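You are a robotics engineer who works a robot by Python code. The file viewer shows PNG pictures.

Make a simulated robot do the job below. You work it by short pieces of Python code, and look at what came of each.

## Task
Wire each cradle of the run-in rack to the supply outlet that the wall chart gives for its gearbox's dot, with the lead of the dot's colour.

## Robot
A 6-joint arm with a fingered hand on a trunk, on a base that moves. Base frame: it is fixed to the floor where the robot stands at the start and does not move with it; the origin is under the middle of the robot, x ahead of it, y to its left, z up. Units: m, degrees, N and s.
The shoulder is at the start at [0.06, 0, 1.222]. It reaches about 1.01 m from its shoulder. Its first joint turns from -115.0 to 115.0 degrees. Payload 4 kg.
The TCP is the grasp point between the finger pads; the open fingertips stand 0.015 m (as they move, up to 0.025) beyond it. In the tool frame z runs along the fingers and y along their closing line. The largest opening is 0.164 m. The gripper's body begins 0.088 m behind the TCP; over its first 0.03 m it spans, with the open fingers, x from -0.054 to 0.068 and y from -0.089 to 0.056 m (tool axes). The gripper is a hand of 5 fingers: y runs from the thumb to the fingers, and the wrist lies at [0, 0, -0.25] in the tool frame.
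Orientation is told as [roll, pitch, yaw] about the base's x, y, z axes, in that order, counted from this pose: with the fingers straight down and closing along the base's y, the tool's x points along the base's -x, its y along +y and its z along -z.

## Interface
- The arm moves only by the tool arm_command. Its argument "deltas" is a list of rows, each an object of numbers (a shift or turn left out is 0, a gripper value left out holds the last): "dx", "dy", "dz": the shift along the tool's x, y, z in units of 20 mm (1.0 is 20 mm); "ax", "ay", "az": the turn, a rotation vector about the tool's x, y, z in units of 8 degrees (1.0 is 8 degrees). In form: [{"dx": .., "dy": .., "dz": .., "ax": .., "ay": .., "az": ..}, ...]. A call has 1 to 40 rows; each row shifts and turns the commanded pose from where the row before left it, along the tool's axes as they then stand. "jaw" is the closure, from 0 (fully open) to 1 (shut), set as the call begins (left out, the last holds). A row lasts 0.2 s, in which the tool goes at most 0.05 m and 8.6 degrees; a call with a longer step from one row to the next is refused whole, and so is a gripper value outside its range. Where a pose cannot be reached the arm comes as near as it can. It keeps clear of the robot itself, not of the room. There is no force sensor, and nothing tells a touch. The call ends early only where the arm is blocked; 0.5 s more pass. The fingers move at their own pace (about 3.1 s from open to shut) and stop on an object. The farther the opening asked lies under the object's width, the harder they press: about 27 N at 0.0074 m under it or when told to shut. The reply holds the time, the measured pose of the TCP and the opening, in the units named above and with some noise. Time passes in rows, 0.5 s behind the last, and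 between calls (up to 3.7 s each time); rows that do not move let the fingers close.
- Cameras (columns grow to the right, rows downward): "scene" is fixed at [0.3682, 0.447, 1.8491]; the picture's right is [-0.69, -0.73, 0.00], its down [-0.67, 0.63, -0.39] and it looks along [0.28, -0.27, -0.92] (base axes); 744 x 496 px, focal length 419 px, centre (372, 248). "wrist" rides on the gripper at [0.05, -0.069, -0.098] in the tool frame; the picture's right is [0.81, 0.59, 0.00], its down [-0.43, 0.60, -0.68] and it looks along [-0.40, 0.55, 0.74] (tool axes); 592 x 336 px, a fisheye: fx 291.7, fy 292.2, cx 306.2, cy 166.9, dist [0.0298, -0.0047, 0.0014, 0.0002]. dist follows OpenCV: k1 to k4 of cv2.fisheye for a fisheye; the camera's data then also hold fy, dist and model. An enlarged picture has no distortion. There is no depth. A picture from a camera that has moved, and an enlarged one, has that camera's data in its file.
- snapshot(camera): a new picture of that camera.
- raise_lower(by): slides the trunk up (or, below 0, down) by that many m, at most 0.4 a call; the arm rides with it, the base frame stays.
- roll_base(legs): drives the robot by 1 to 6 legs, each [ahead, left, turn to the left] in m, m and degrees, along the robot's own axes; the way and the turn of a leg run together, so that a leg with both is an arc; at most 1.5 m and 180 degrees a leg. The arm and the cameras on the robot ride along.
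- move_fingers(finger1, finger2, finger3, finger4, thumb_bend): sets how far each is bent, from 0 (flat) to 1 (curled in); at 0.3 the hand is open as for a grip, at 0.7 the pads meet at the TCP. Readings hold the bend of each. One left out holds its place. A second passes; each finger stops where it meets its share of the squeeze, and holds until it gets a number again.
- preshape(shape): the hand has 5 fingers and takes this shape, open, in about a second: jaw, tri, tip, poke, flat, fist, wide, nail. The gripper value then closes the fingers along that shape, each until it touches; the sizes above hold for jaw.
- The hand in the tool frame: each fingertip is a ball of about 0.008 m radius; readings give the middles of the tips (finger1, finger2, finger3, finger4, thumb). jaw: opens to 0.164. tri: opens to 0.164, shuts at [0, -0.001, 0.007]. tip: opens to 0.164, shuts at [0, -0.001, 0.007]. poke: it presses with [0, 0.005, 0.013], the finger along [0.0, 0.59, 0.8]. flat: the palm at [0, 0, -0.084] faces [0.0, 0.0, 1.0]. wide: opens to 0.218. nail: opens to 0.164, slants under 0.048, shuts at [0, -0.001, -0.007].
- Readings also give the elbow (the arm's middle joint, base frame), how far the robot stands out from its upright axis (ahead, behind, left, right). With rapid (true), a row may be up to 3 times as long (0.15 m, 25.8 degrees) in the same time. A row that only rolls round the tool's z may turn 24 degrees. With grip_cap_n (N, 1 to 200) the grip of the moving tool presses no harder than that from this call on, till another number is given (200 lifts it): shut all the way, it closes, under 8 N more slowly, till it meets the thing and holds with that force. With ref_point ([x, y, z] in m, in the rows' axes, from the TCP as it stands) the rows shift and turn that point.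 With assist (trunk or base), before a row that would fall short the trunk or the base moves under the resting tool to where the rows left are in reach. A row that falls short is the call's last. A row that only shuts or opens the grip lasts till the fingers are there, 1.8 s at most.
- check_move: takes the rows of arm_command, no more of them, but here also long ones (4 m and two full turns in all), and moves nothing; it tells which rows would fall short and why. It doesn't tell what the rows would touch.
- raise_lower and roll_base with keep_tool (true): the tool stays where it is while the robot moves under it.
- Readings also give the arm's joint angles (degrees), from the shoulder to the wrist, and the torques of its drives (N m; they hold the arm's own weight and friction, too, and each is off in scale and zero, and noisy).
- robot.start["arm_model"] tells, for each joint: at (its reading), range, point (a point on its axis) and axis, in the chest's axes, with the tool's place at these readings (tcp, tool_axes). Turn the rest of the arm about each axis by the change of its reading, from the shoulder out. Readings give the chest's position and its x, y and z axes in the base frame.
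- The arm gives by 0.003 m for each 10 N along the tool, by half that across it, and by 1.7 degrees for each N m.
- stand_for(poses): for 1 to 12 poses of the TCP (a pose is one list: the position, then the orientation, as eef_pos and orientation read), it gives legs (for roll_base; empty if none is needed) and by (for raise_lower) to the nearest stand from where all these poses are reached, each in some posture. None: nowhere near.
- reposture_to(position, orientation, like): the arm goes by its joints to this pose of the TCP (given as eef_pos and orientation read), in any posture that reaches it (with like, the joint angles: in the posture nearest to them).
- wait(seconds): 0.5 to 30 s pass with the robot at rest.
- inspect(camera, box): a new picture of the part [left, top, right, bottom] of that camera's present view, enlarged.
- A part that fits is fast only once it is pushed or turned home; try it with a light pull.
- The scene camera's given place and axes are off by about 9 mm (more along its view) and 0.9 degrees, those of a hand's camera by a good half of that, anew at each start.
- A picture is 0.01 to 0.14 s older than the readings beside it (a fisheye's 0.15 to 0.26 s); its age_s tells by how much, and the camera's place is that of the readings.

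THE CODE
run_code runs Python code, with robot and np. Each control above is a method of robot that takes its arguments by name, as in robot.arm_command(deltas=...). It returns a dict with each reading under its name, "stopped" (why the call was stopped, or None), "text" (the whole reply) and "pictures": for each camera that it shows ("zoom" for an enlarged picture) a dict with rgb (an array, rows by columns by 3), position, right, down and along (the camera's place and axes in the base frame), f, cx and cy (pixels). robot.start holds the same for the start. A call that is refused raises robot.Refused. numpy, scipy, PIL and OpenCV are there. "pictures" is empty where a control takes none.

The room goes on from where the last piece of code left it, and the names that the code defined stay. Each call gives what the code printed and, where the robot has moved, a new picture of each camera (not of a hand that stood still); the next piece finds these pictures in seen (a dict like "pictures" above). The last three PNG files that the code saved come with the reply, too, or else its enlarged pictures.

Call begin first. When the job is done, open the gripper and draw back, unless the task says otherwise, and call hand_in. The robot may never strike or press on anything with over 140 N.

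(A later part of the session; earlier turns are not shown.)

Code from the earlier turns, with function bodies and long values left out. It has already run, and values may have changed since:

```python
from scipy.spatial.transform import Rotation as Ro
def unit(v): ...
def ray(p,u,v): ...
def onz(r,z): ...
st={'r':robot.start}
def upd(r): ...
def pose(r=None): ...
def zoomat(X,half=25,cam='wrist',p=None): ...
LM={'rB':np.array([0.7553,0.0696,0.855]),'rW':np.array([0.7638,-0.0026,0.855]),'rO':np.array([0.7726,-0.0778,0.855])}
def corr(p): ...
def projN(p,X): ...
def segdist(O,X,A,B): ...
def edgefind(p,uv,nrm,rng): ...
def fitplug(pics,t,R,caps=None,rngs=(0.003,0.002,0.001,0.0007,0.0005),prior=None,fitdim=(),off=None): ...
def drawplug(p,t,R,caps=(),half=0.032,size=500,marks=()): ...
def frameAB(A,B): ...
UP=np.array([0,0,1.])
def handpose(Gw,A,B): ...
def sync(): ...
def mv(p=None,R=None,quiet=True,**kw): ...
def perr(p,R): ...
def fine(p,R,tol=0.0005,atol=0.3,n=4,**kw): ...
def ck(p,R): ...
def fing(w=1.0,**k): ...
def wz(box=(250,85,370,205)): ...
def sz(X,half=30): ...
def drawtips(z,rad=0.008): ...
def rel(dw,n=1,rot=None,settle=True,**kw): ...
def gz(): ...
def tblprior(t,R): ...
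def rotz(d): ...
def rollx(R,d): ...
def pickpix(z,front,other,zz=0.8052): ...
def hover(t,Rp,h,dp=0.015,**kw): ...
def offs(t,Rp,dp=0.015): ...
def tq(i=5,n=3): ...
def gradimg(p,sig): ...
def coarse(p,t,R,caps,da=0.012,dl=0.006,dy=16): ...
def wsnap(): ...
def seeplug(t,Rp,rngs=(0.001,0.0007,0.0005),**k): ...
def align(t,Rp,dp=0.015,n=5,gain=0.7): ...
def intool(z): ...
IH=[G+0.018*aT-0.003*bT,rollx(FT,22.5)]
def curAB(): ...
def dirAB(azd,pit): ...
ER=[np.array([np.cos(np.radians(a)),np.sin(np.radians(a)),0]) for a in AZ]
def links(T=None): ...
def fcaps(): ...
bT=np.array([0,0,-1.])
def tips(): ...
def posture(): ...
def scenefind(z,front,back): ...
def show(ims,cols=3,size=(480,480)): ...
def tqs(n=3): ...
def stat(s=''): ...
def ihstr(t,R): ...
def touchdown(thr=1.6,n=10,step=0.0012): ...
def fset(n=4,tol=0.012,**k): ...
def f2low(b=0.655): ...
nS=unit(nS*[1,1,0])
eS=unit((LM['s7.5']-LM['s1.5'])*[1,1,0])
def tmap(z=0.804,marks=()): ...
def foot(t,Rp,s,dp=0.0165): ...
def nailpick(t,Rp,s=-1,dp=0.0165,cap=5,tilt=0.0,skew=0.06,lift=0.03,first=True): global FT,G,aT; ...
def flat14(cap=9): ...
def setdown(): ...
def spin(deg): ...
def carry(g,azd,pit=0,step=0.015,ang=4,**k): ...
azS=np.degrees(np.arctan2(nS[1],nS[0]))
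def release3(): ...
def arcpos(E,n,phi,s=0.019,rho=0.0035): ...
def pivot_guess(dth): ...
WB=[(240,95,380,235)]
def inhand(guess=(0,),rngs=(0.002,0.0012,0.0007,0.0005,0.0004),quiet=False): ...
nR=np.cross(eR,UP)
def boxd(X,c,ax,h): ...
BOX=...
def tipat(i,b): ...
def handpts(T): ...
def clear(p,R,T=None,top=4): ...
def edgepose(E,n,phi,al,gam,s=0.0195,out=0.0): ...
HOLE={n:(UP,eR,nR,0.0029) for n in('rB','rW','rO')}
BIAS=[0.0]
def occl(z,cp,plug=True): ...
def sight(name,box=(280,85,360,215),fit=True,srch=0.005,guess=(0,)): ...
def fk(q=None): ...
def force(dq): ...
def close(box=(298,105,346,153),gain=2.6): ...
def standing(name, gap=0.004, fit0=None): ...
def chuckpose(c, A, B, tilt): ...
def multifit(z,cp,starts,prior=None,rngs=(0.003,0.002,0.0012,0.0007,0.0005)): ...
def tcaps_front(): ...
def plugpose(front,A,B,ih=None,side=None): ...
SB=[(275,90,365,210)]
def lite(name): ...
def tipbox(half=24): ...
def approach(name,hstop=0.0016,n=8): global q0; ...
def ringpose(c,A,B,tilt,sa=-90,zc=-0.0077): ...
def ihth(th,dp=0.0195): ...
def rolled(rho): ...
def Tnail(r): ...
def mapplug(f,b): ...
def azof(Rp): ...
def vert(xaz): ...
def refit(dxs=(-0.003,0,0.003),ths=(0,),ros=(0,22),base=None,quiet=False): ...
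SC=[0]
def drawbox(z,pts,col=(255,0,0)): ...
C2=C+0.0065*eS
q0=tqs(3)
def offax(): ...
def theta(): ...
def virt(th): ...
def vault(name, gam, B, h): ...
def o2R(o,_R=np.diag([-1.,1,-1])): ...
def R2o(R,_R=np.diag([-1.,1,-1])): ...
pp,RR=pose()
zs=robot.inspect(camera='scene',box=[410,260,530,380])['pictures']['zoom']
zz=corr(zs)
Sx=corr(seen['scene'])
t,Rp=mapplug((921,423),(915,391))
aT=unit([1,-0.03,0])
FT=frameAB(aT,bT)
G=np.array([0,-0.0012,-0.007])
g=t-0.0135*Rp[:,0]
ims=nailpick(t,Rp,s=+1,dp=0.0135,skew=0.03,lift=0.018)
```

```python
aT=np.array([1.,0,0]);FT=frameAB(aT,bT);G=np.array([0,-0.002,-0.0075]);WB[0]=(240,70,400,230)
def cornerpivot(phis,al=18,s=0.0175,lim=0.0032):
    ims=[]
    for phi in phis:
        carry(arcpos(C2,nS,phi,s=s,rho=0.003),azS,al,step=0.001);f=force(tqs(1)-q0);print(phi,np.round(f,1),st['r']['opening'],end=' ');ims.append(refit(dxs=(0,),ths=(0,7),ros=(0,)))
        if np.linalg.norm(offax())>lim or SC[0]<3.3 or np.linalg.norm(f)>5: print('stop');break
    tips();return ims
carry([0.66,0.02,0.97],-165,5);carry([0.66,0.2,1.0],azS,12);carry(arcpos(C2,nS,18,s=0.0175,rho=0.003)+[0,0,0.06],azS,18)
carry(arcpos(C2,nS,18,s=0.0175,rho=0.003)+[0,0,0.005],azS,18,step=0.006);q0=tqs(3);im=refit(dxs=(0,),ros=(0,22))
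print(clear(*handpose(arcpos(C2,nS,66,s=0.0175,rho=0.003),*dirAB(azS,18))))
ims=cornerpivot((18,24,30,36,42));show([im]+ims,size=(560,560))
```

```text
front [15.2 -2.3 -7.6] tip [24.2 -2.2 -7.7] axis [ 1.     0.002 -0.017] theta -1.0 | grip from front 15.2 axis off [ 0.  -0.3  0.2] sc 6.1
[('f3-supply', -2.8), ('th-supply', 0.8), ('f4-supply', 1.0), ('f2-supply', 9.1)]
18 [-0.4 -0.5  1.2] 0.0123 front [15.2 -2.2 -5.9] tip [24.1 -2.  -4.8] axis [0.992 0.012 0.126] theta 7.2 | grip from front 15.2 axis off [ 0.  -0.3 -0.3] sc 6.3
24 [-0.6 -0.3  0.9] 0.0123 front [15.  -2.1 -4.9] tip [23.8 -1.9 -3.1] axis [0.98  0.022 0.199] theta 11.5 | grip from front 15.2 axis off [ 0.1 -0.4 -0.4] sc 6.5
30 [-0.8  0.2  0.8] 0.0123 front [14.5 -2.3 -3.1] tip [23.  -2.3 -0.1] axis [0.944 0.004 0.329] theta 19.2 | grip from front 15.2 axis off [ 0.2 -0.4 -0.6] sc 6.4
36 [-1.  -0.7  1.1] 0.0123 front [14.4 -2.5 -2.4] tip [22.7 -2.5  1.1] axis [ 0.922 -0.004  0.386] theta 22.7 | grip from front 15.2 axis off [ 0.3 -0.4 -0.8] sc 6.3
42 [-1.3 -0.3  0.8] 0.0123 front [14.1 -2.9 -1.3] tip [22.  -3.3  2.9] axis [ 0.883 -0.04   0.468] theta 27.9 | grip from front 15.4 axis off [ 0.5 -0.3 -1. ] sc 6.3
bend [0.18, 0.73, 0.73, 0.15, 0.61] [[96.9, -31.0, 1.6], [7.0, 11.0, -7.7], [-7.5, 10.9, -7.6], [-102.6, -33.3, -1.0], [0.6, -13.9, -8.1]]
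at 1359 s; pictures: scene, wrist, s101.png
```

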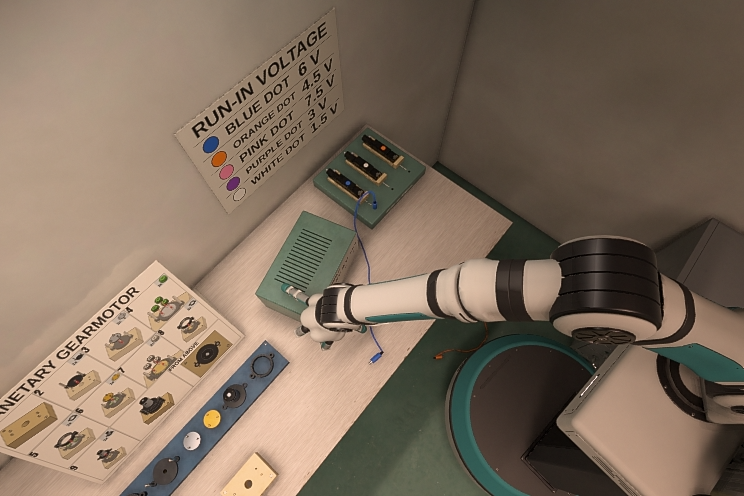

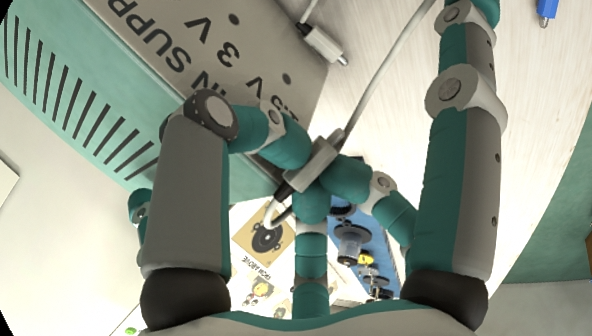

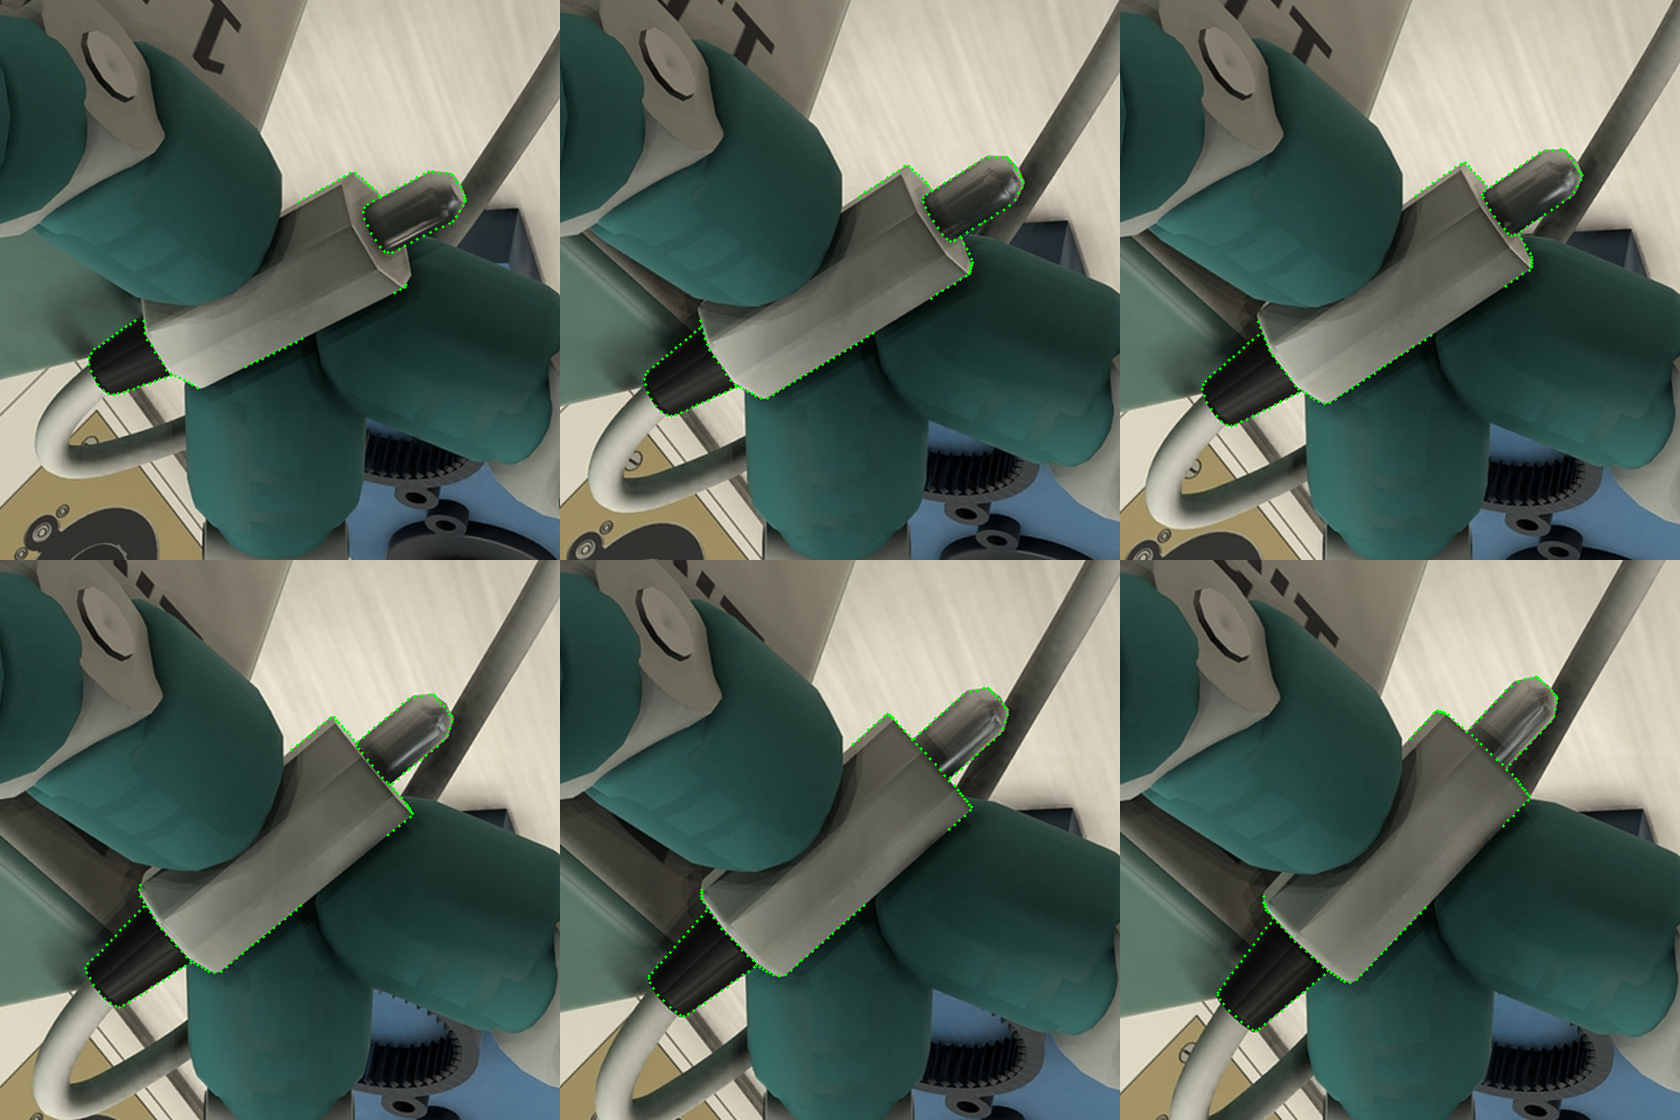

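```python
ims=cornerpivot((48,54,60,65));show(ims,cols=4,size=(440,440))
```

```text
48 [-0.3 -0.6  0.4] 0.0123 front [13.5 -3.1 -0.5] tip [20.9 -3.6  4.6] axis [ 0.822 -0.059  0.566] theta 34.5 | grip from front 15.1 axis off [ 1.1 -0.2 -1.6] sc 6.2
54 [-1.4  0.5  0.4] 0.0122 front [13.5 -3.3 -0.4] tip [20.7 -4.   4.8] axis [ 0.811 -0.083  0.58 ] theta 35.4 | grip from front 15.1 axis off [ 1.2 -0.  -1.6] sc 6.5
60 [-0.6 -0.8  0.1] 0.0122 front [13.  -3.4  0.6] tip [19.8 -4.2  6.3] axis [ 0.765 -0.088  0.638] theta 39.7 | grip from front 15.2 axis off [ 1.4 -0.  -1.6] sc 6.1
65 [-1.1 -0.3  0.5] 0.0122 front [12.7 -3.5  0.9] tip [19.4 -4.5  6.9] axis [ 0.743 -0.108  0.661] theta 41.4 | grip from front 15.2 axis off [ 1.4  0.1 -1.6] sc 5.9
bend [0.18, 0.73, 0.73, 0.15, 0.61] [[96.9, -31.0, 1.6], [7.0, 11.0, -7.7], [-7.5, 10.9, -7.6], [-102.6, -33.3, -1.0], [0.6, -13.9, -8.1]]
at 1367 s; pictures: scene, wrist, s102.png
```

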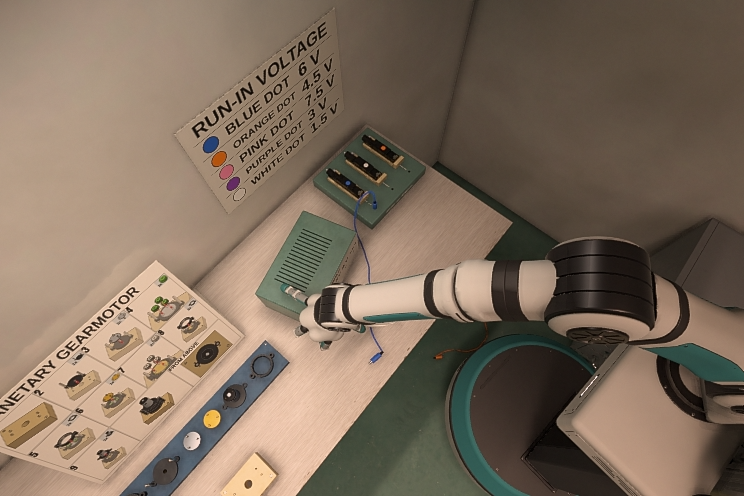

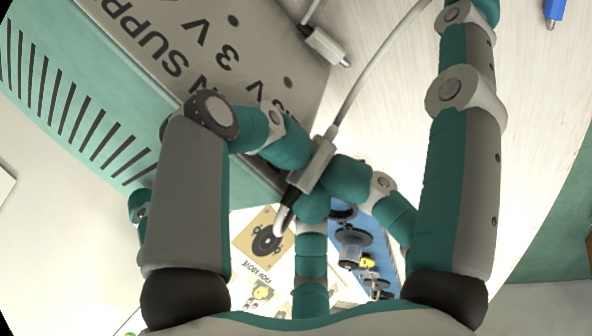

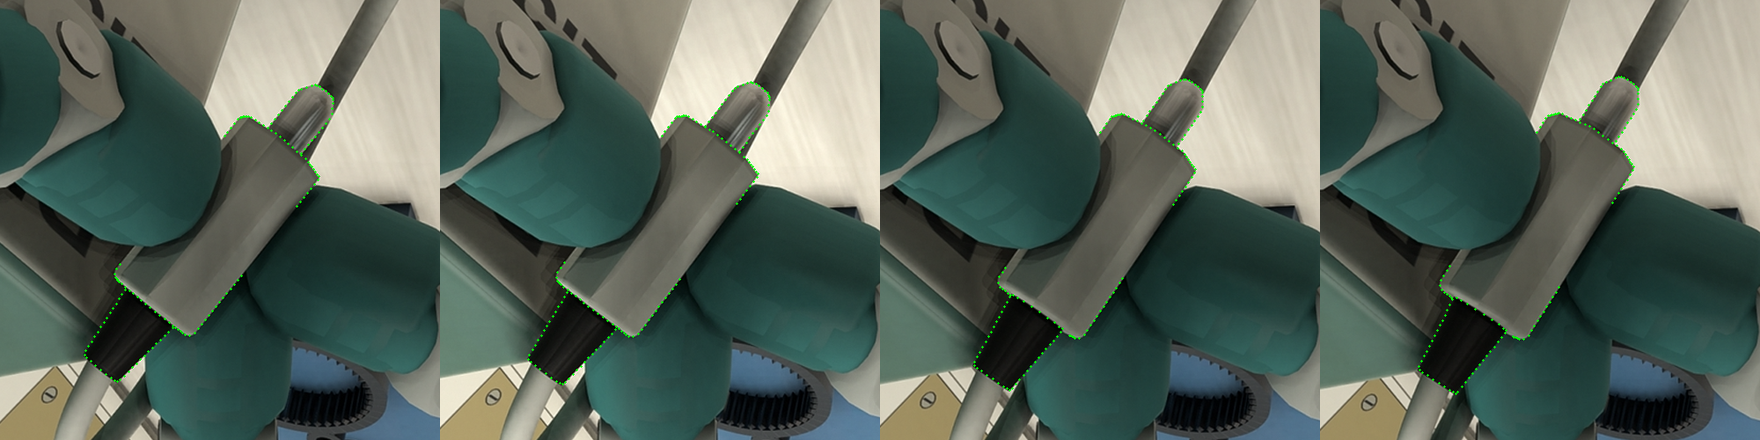

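```python
rel(0.008*nS,4);rel([0,0,0.035]+0.012*nS,5);im0=refit(dxs=(0,),ros=(0,))
BOX['supply']=(BOX['supply'][0],BOX['supply'][1],np.array([0.075,0.118,0.055]))
CR=LM['s4.5']+0.1175*eS+0.06*UP
def pushpose(Ec,n,out,H,al=12,roll=8,yaw=0):
    A,B=dirAB(np.degrees(np.arctan2(-n[1],-n[0]))+yaw,al);B=Ro.from_rotvec(A*np.radians(roll)).apply(B)
    return handpose(Ec+out*n+H*UP,A,B)
Ec=CR-0.006*nS
for roll in (8,-8):
    p,R=pushpose(Ec,eS,0.007,0.011,roll=roll);print(roll,'thumb z',(R@ER[4])[2],clear(p,R,top=5))
    p,R=pushpose(Ec,eS,0.019,0.011,roll=roll);print('   tip rel',np.round(1000*np.array([eS,nS,UP])@(p+R@(IH[0]+0.009*IH[1][:,0])-CR),1))
show([im0],size=(500,500))
```

```text
front [13.  -3.5  0.5] tip [20.1 -4.4  6. ] axis [ 0.783 -0.099  0.614] theta 37.9 | grip from front 15.3 axis off [ 1.1 -0.  -1.4] sc 6.4
8 thumb z 0.13613183479077173 [('f2-supply', -2.6), ('th-supply', 5.5), ('f3-supply', 8.1), ('f1-supply', 10.6), ('f4-plugrB', 62.1)]
   tip rel [ 2.1 -1.7 -5.9]
-8 thumb z -0.1361318347907717 [('f2-supply', 1.7), ('th-supply', 3.2), ('f3-supply', 9.9), ('f1-supply', 11.7), ('f4-plugrB', 53.5)]
   tip rel [ 2.2 -5.5 -6.6]
at 1370 s; pictures: scene, wrist, s103.png
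```

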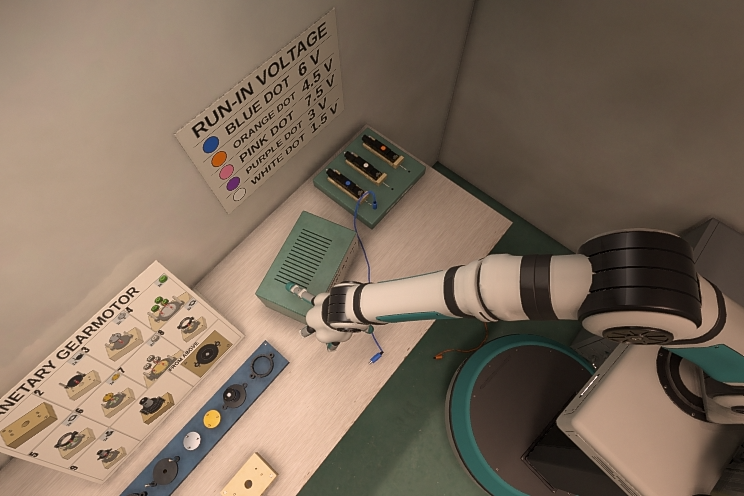

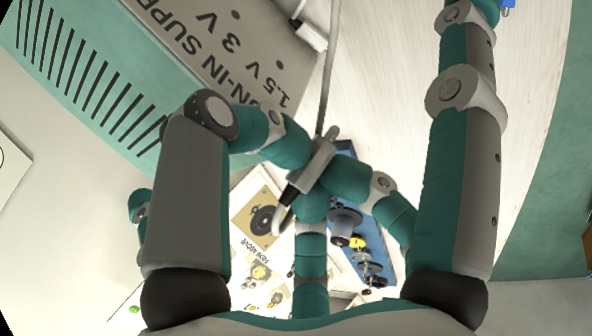

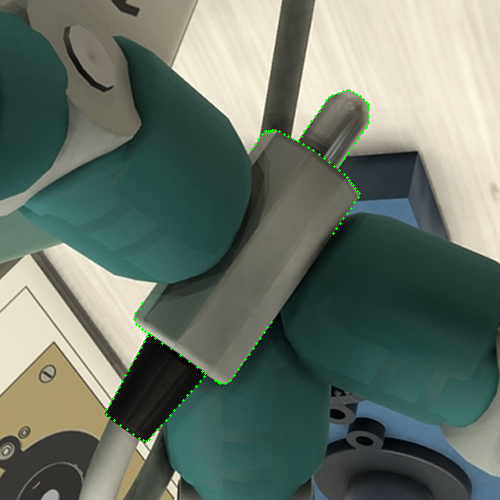

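```python
Ec=CR-0.007*nS
carry([0.62,0.30,0.98],azS,12);carry([0.69,0.15,0.98],160,12)
mv(*pushpose(Ec,eS,0.024,0.05,roll=-8),step=0.015,ang=4);upd(robot.wait(seconds=0.5));print(st['r']['joint angles'])
z=corr(zoomat(CR,50,p=wsnap()));imA=drawbox(z,[(CR,CR-0.024*eS),(CR,CR-0.024*nS),(CR,CR-0.024*UP)])
mv(*pushpose(Ec,eS,0.024,0.012,roll=-8),step=0.006);upd(robot.wait(seconds=0.5))
z=corr(zoomat(CR,50,p=wsnap()));imB=drawbox(z,[(CR,CR-0.024*eS),(CR,CR-0.024*nS),(CR,CR-0.024*UP)])
im=refit(dxs=(0,),ros=(0,));show([imA,imB,im],size=(590,590))
```

```text
[-17.2, 52.6, 0.0, 73.2, -15.3, 45.7, 3.8]
front [13.  -3.4  0.6] tip [20.1 -4.3  6.1] axis [ 0.787 -0.102  0.609] theta 37.5 | grip from front 15.3 axis off [ 1.   0.2 -1.2] sc 3.9
at 1381 s; pictures: scene, wrist, s104.png
```

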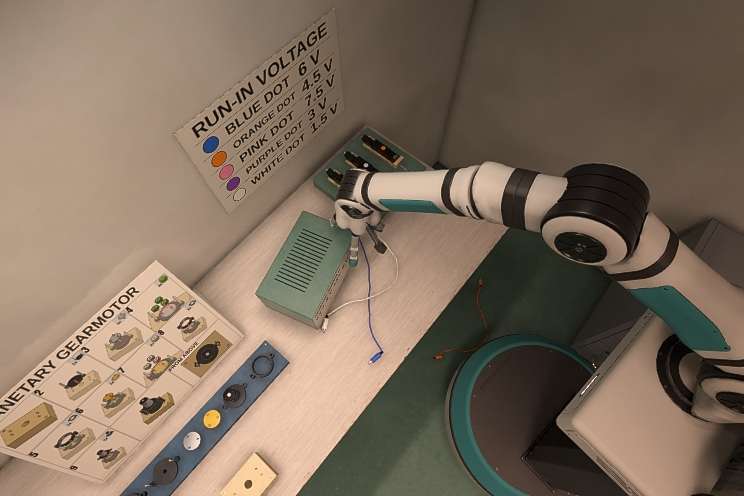

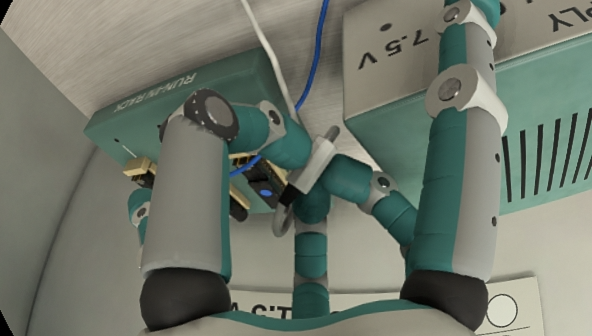

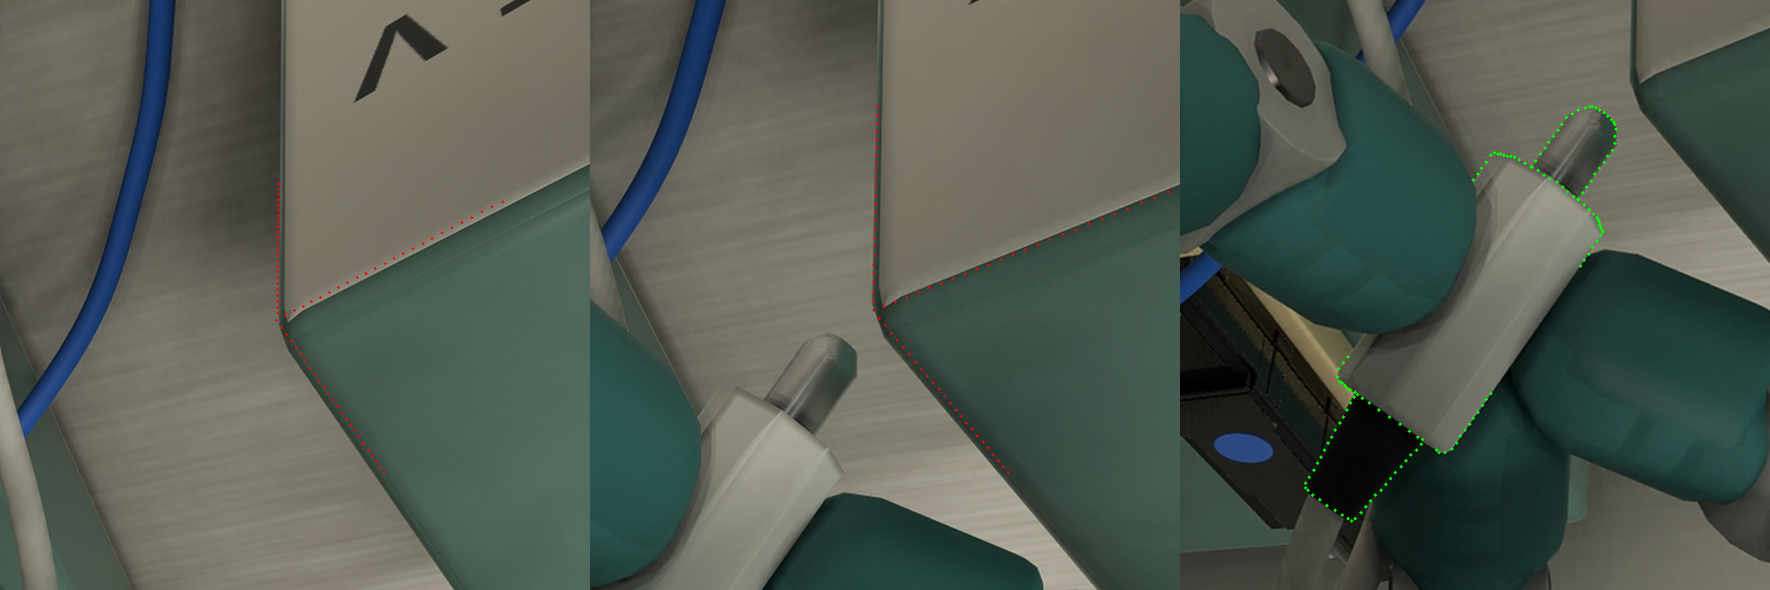

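```python
def adir():
    a=IH[1][:,0];return np.round([theta(),np.degrees(np.arctan2(a[1],a[0]))],1)
def edgepush(Ec,n,outs,H=0.012,thmax=90,**k):
    ims=[]
    for o in outs:
        mv(*pushpose(Ec,n,o,H,**k),step=0.001);f=force(tqs(2)-q0);print(o,np.round(f,1),st['r']['opening'],end=' ');ims.append(refit(dxs=(0,),ths=(0,6),ros=(0,)))
        if np.linalg.norm(offax())>0.004 or SC[0]<3.0 or np.linalg.norm(f)>5 or theta()>thmax: print('stop');break
    tips();return ims
mv(*pushpose(Ec,eS,0.02,0.012,roll=-8),step=0.002);q0=tqs(3)
ims=edgepush(Ec,eS,(0.017,0.015,0.013,0.011),roll=-8);show(ims,cols=4,size=(440,440))
```

```text
0.017 [ 0.2 -0.8  0.3] 0.0123 front [11.3 -2.4  2.4] tip [17.8 -3.1  8.6] axis [ 0.719 -0.071  0.692] theta 43.8 | grip from front 15.0 axis off [ 0.5  0.6 -0.5] sc 3.9
0.015 [ 0.2 -0.5 -0.3] 0.0122 front [ 8.8 -2.2  5.1] tip [14.1 -3.  12.3] axis [ 0.593 -0.083  0.801] theta 53.2 | grip from front 15.3 axis off [-0.3  1.   0.4] sc 3.8
0.013 [ 0.1 -0.   0. ] 0.0119 front [ 8.4 -2.5  5.3] tip [13.4 -3.2 12.7] axis [ 0.562 -0.08   0.823] theta 55.4 | grip from front 15.3 axis off [-0.2  0.8  0.2] sc 4.0
0.011 [ 1.2 -1.5  2.4] 0.0121 front [ 7.1 -1.8  5.1] tip [12.1 -2.6 12.5] axis [ 0.558 -0.081  0.826] theta 55.7 | grip from front 14.4 axis off [-0.9  1.3  0.8] sc 3.9
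bend [0.18, 0.73, 0.73, 0.15, 0.61] [[96.9, -31.0, 1.6], [7.4, 10.2, -8.7], [-8.0, 12.0, -6.8], [-102.6, -33.3, -1.0], [0.6, -13.9, -8.1]]
at 1391 s; pictures: scene, wrist, s105.png
```

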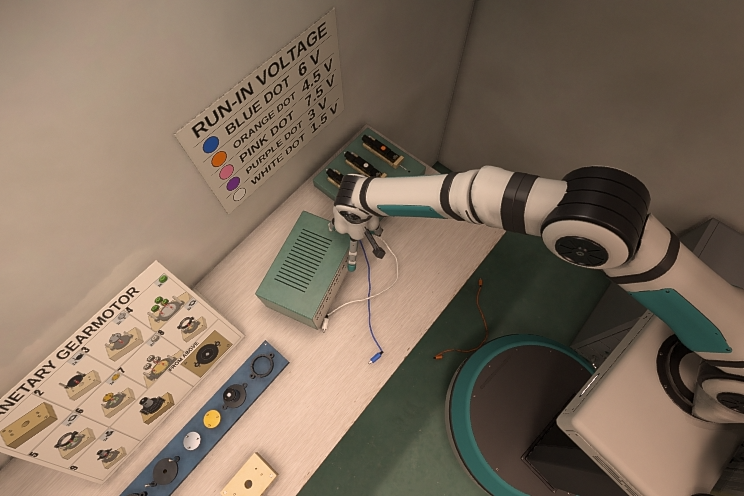

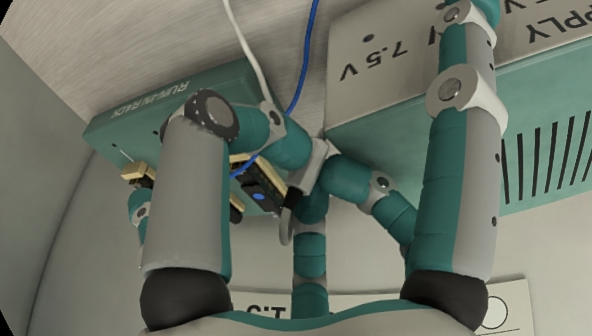

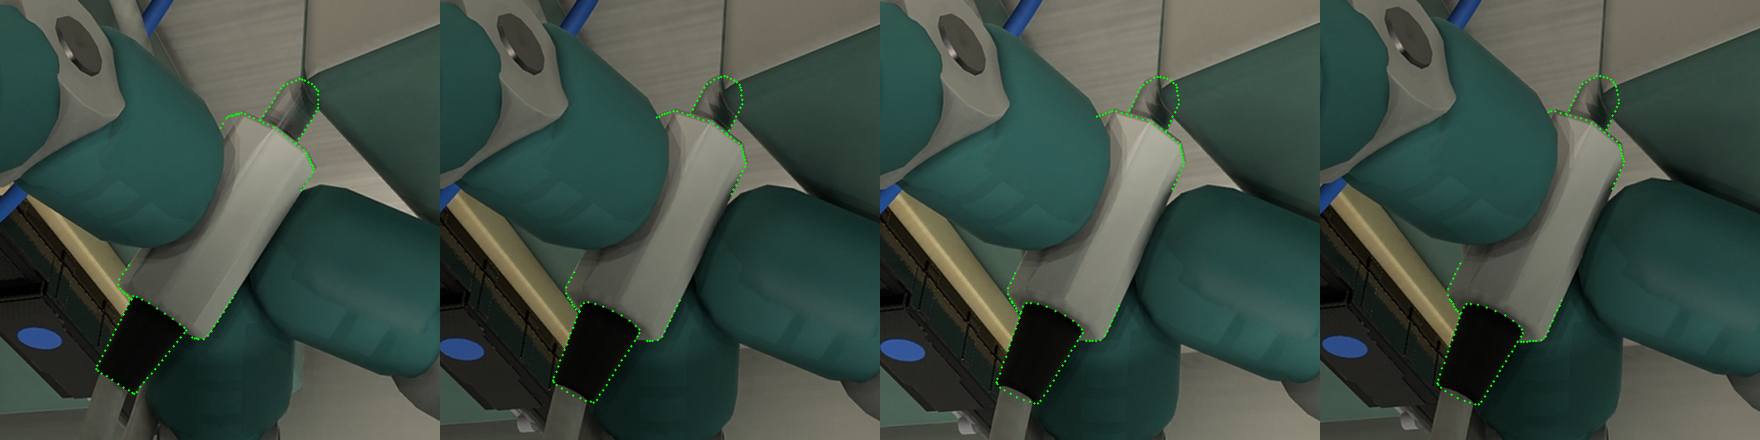

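```python
mv(*pushpose(Ec,eS,0.014,0.0125,roll=-8),step=0.001);mv(*pushpose(Ec,eS,0.014,0.018,roll=-8),step=0.002);q0=tqs(3);im=refit(dxs=(0,),ros=(0,22))
ims=edgepush(Ec,eS,(0.011,0.009,0.007,0.005,0.003),H=0.018,roll=-8,thmax=75);show([im]+ims,cols=3,size=(560,560))
```

```text
front [ 7.6 -2.5  5.1] tip [12.5 -3.3 12.6] axis [ 0.544 -0.088  0.834] theta 56.5 | grip from front 14.7 axis off [-0.4  0.8  0.3] sc 4.3
0.011 [-0.1 -0.1  0.1] 0.012 front [ 7.1 -2.4  5.5] tip [11.7 -3.2 13.2] axis [ 0.512 -0.086  0.855] theta 58.7 | grip from front 14.7 axis off [-0.5  0.9  0.4] sc 4.0
0.009 [ 0.2 -0.2 -0.2] 0.012 front [ 6.1 -2.2  6. ] tip [10.3 -3.  14. ] axis [ 0.457 -0.079  0.886] theta 62.4 | grip from front 14.8 axis off [-0.6  0.9  0.4] sc 3.9
0.007 [ 0.5 -0.3 -0.2] 0.0119 front [ 4.8 -2.2  6.4] tip [ 8.2 -2.8 14.7] axis [ 0.376 -0.066  0.924] theta 67.5 | grip from front 14.6 axis off [-0.7  0.8  0.3] sc 3.6
0.005 [ 0.4 -0.5 -0.5] 0.0113 front [ 3.6 -2.9  6.7] tip [ 6.3 -3.7 15.3] axis [ 0.29  -0.089  0.953] theta 72.3 | grip from front 14.7 axis off [-0.6  0.5  0.2] sc 3.5
0.003 [ 0.1 -0.6  0.1] 0.0113 front [ 1.7 -2.8  7.3] tip [ 3.3 -3.6 16.2] axis [ 0.179 -0.086  0.98 ] theta 78.6 | grip from front 14.9 axis off [-1.   0.5  0.2] sc 3.6
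stop
bend [0.18, 0.74, 0.73, 0.15, 0.61] [[96.9, -31.0, 1.6], [6.9, 8.7, -9.0], [-8.0, 12.0, -6.8], [-102.6, -33.3, -1.0], [0.6, -13.3, -7.7]]
at 1404 s; pictures: scene, wrist, s106.png
```

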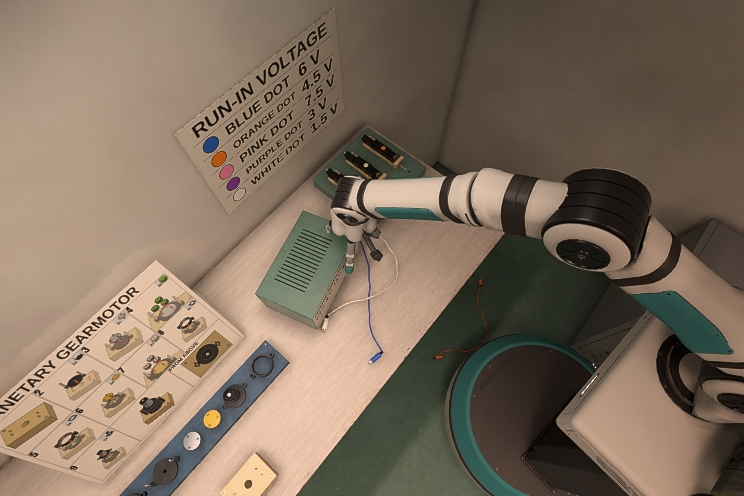

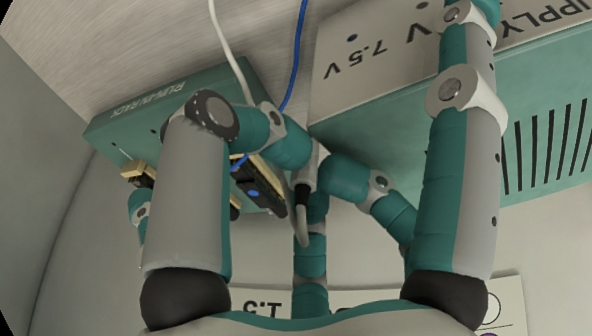

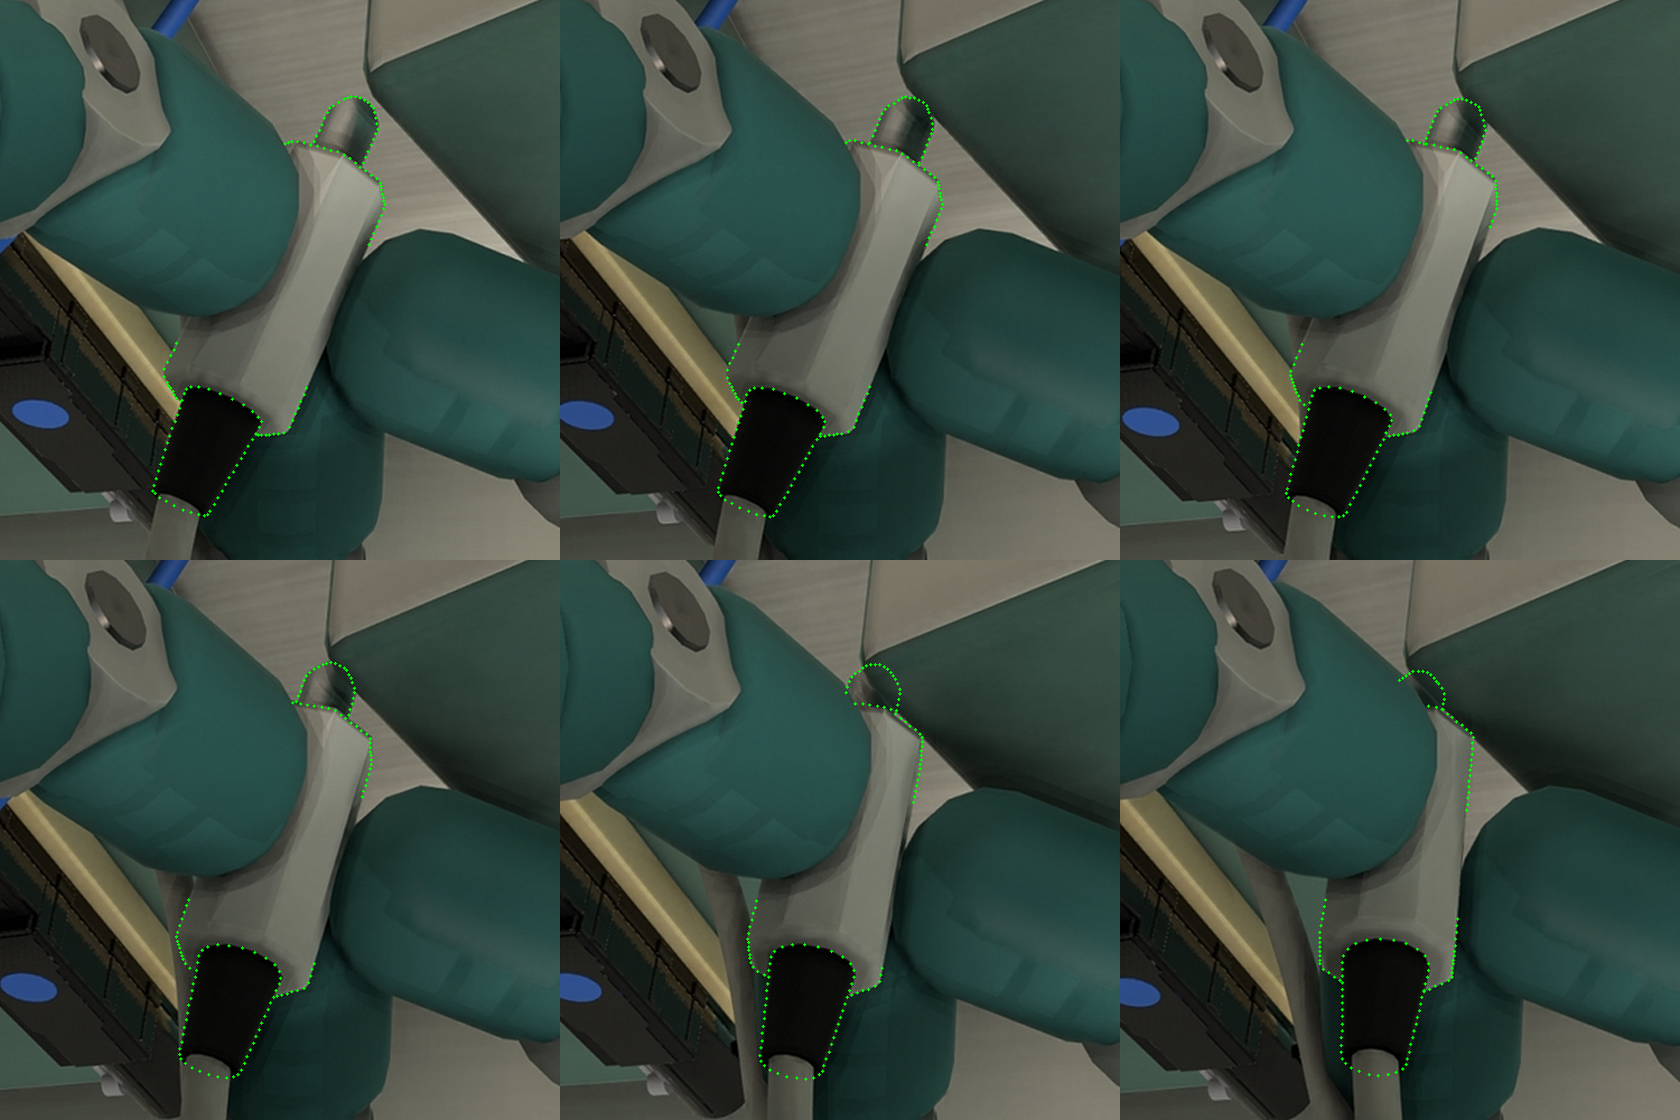

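```python
rel(0.008*eS,4);rel([0,0,0.03]+0.01*eS,5);im0=refit(dxs=(0,),ros=(0,))
upd(robot.arm_command(deltas=[{}]*4,jaw=1.0,grip_cap_n=12));print(st['r']['opening']);tips();im1=refit(dxs=(0,),ths=(0,5),ros=(0,22))
X1=np.array([1.,0,0])
for d in (-20,-10,0,10,20,30):
    B=rotz(d)@nR;p,R=plugpose(LM['rW']+BIAS[0]*UP,-UP,B,side=X1);print(d,clear(p,R,top=5))
show([im0,im1],cols=2,size=(600,600))
```

```text
front [ 3.3 -2.7  6.6] tip [ 5.6 -3.2 15.3] axis [ 0.264 -0.063  0.962] theta 74.3 | grip from front 14.5 axis off [-0.6  0.3  0.2] sc 3.9
0.0111
bend [0.18, 0.74, 0.73, 0.16, 0.62] [[98.6, -32.4, 1.4], [5.5, 8.8, -9.3], [-7.0, 11.2, -8.6], [-100.6, -33.1, -0.1], [-0.6, -11.9, -9.0]]
front [ 3.  -1.8  6.3] tip [ 5.3 -2.  15. ] axis [ 0.251 -0.025  0.968] theta 75.4 | grip from front 14.1 axis off [-0.5  0.6  0.1] sc 3.6
-20 [('f4-cradlerO', -7.4), ('f3-cradlerW', -2.9), ('f2-rack', 5.6), ('th-rack', 6.5), ('f1-table', 6.5)]
-10 [('f4-cradlerO', -1.0), ('f3-cradlerW', 2.6), ('f2-rack', 5.6), ('th-rack', 6.5), ('f1-table', 6.5)]
0 [('f4-cradlerW', 2.9), ('f2-rack', 5.6), ('th-rack', 6.5), ('f1-table', 6.5), ('f3-rack', 8.3)]
10 [('f4-cradlerW', -7.6), ('f2-rack', 5.6), ('th-rack', 6.5), ('f1-table', 6.5), ('f3-rack', 8.3)]
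20 [('f4-cradlerW', -7.6), ('f2-rack', 5.6), ('th-rack', 6.5), ('f1-table', 6.5), ('f3-rack', 8.3)]
30 [('f4-cradlerW', -5.9), ('f2-rack', 5.6), ('th-rack', 6.5), ('f1-table', 6.5), ('f3-rack', 8.3)]
at 1409 s; pictures: scene, wrist, s107.png
```

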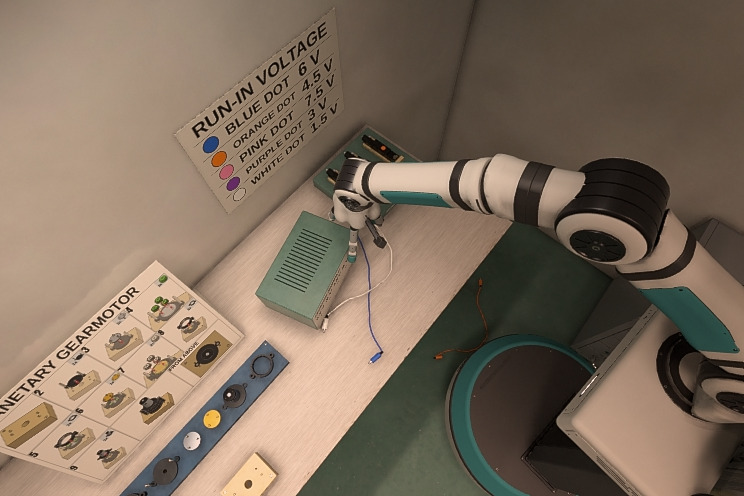

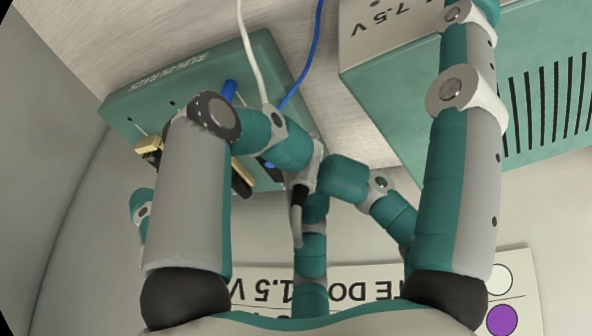

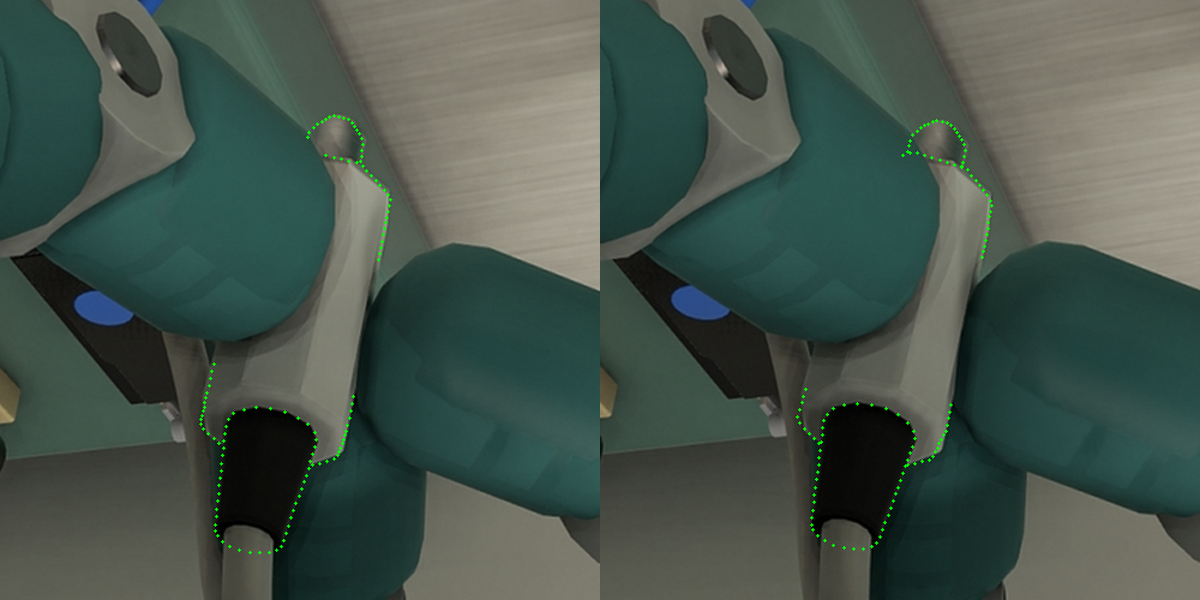

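```python
Bw=rotz(-2)@nR
def over(name,h,B,**k):
    n=HOLE[name][0];return plugpose(LM[name]+(BIAS[0]+0.009+h)*n,-n,B,side=X1)
carry([0.69,0.08,0.96],150,10);carry([0.72,0.0,0.95],187,12)
mv(*over('rW',0.04,Bw),step=0.012,ang=4);mv(*over('rW',0.008,Bw),step=0.006);upd(robot.wait(seconds=0.5))
im=refit(dxs=(0,),ros=(0,));SB[0]=(268,95,352,221);o=sight('rW',box=SB[0]);show([im,o['im'],wsnap()['rgb']],size=(590,590))
```

```text
front [ 3.  -1.4  6.4] tip [ 5.2 -1.5 15.1] axis [ 0.251 -0.01   0.968] theta 75.5 | grip from front 14.2 axis off [-0.6  0.8  0.2] sc 4.2
h 8.9 off e1 -0.7 e2 0.2 | lean e1 -0.8 e2 -0.1 | hole score 34/40 dev [-0.6 -0.5] | theta 75.5 grip 14.1 | tq [0.49, -28.71, -0.73, -6.75, 0.15, -0.34, -0.2]
at 1419 s; pictures: scene, wrist, s108.png
```

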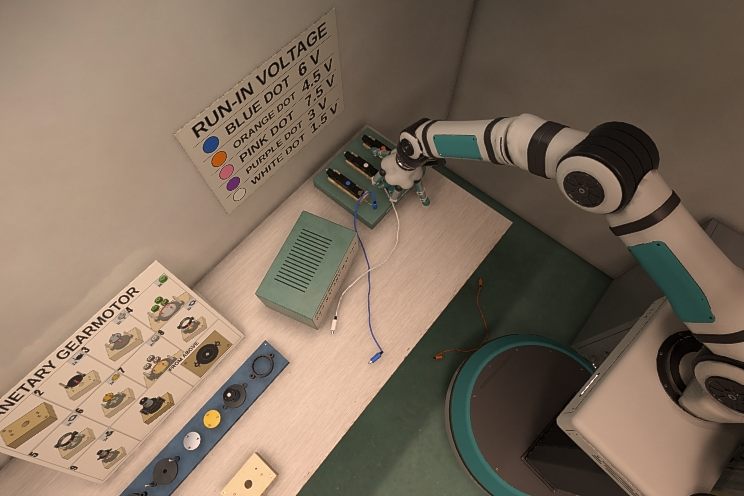

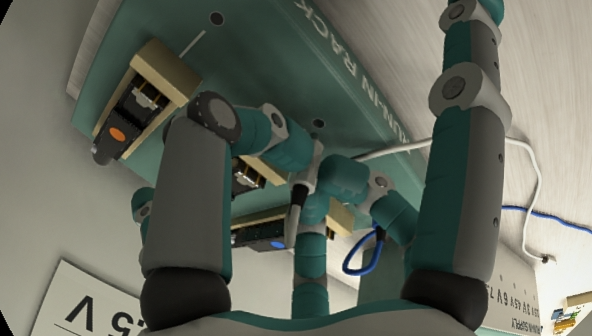

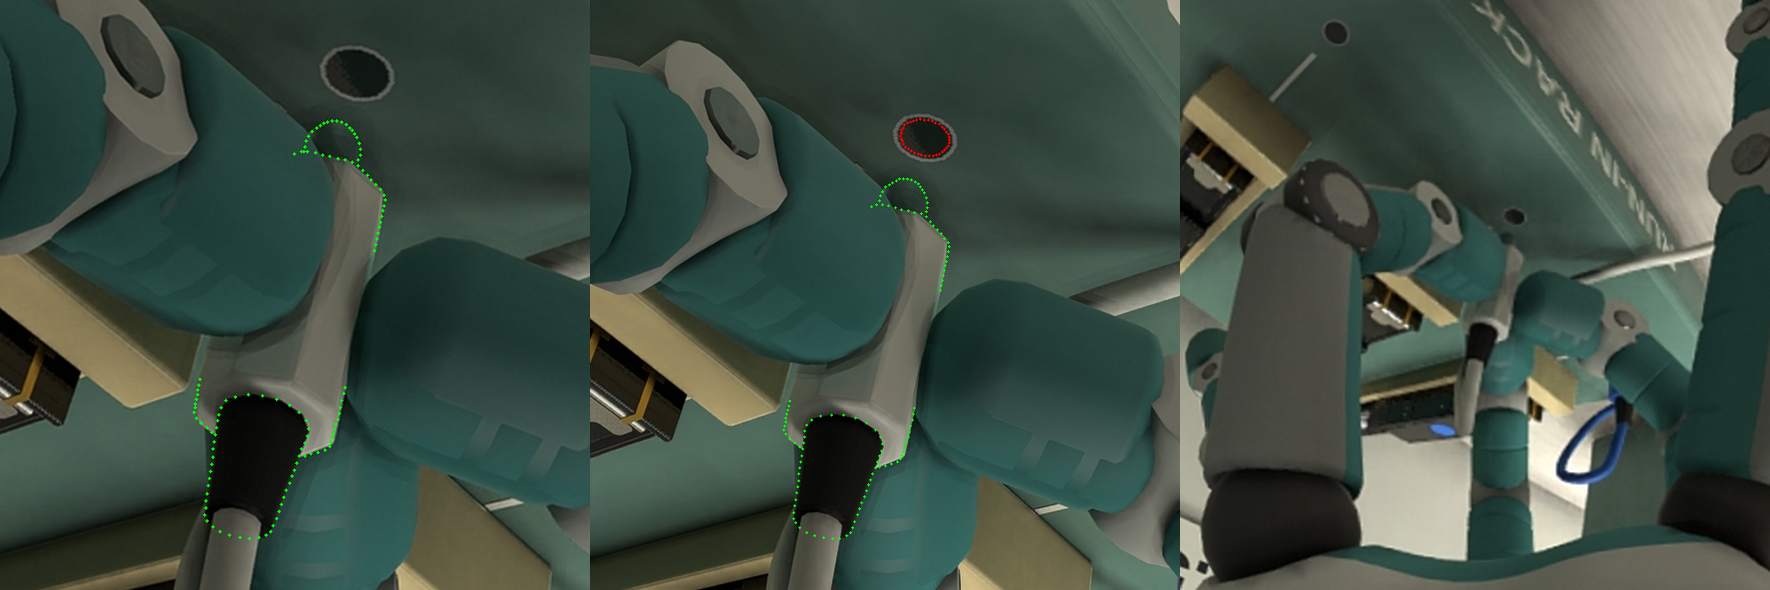

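```python
o=approach('rW');ims=[o['im']]
for i in range(4):
    rel([0,0,-0.0015]);f=lite('rW');ims.append(close(tipbox(),2.0))
    if f[2]>5: break
show(ims,cols=3)
```

```text
h 8.8 off e1 -0.6 e2 0.3 | lean e1 -0.8 e2 -0.2 | hole score 34/40 dev [-0.6 -0.5] | theta 75.6 grip 14.1 | tq [0.49, -28.71, -0.73, -6.75, 0.15, -0.34, -0.2]
h 6.8 off e1 -0.1 e2 -0.1 | lean e1 -0.8 e2 -0.1 | hole score 32/40 dev [-1.7  0.7] | theta 75.5 grip 14.2 | tq [0.58, -28.46, -1.01, -6.71, 0.11, -0.32, -0.21]
h 4.8 off e1 0.0 e2 0.6 | lean e1 -1.0 e2 -0.2 | hole score 33/37 dev [-0.6  0.1] | theta 75.7 grip 14.0 | tq [0.68, -28.61, -0.95, -6.35, 0.07, -0.36, -0.25]
h 4.0 off e1 -0.2 e2 0.7 | lean e1 -0.9 e2 -0.1 | hole score 31/34 dev [-1.  -0.3] | theta 75.5 grip 14.2 | tq [0.37, -28.56, -0.52, -7.01, 0.08, -0.37, -0.23]
h 2.1 off e1 -0.1 e2 -0.6 | lean e1 -1.0 e2 -0.2 | hole score 25/25 dev [-0.6  0.1] | theta 75.7 grip 14.0 | tq [0.34, -28.42, -0.84, -6.81, 0.01, -0.3, -0.24]
gap 9.9 front e1 -0.1 e2 1.3 | lean e1 1.4 e2 1.7 | ih [ 3.5 -2.1  6. ] theta 73.7 F n 2.3 e1 2.5 e2 0.3 dq [-1.75  1.52  1.07  0.32  0.18  0.01]
gap 9.0 front e1 0.2 e2 3.3 | lean e1 0.2 e2 2.1 | ih [ 3.6 -2.1  5.7] theta 73.5 F n 3.6 e1 1.4 e2 1.0 dq [-1.06  2.15  1.13  0.18  0.04  0.01]
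gap 8.6 front e1 -0.1 e2 2.2 | lean e1 -1.5 e2 0.9 | ih [ 3.7 -2.3  4.9] theta 74.6 F n 4.1 e1 1.2 e2 1.1 dq [-0.99  2.53  1.27  0.15  0.05 -0.01]
gap 8.1 front e1 0.8 e2 1.6 | lean e1 -2.5 e2 -0.6 | ih [ 3.7 -2.4  4.5] theta 76.0 F n 5.1 e1 2.0 e2 1.0 dq [-1.59  3.27  1.85  0.24  0.18 -0.01]
at 1435 s; pictures: scene, wrist, s109.png
```

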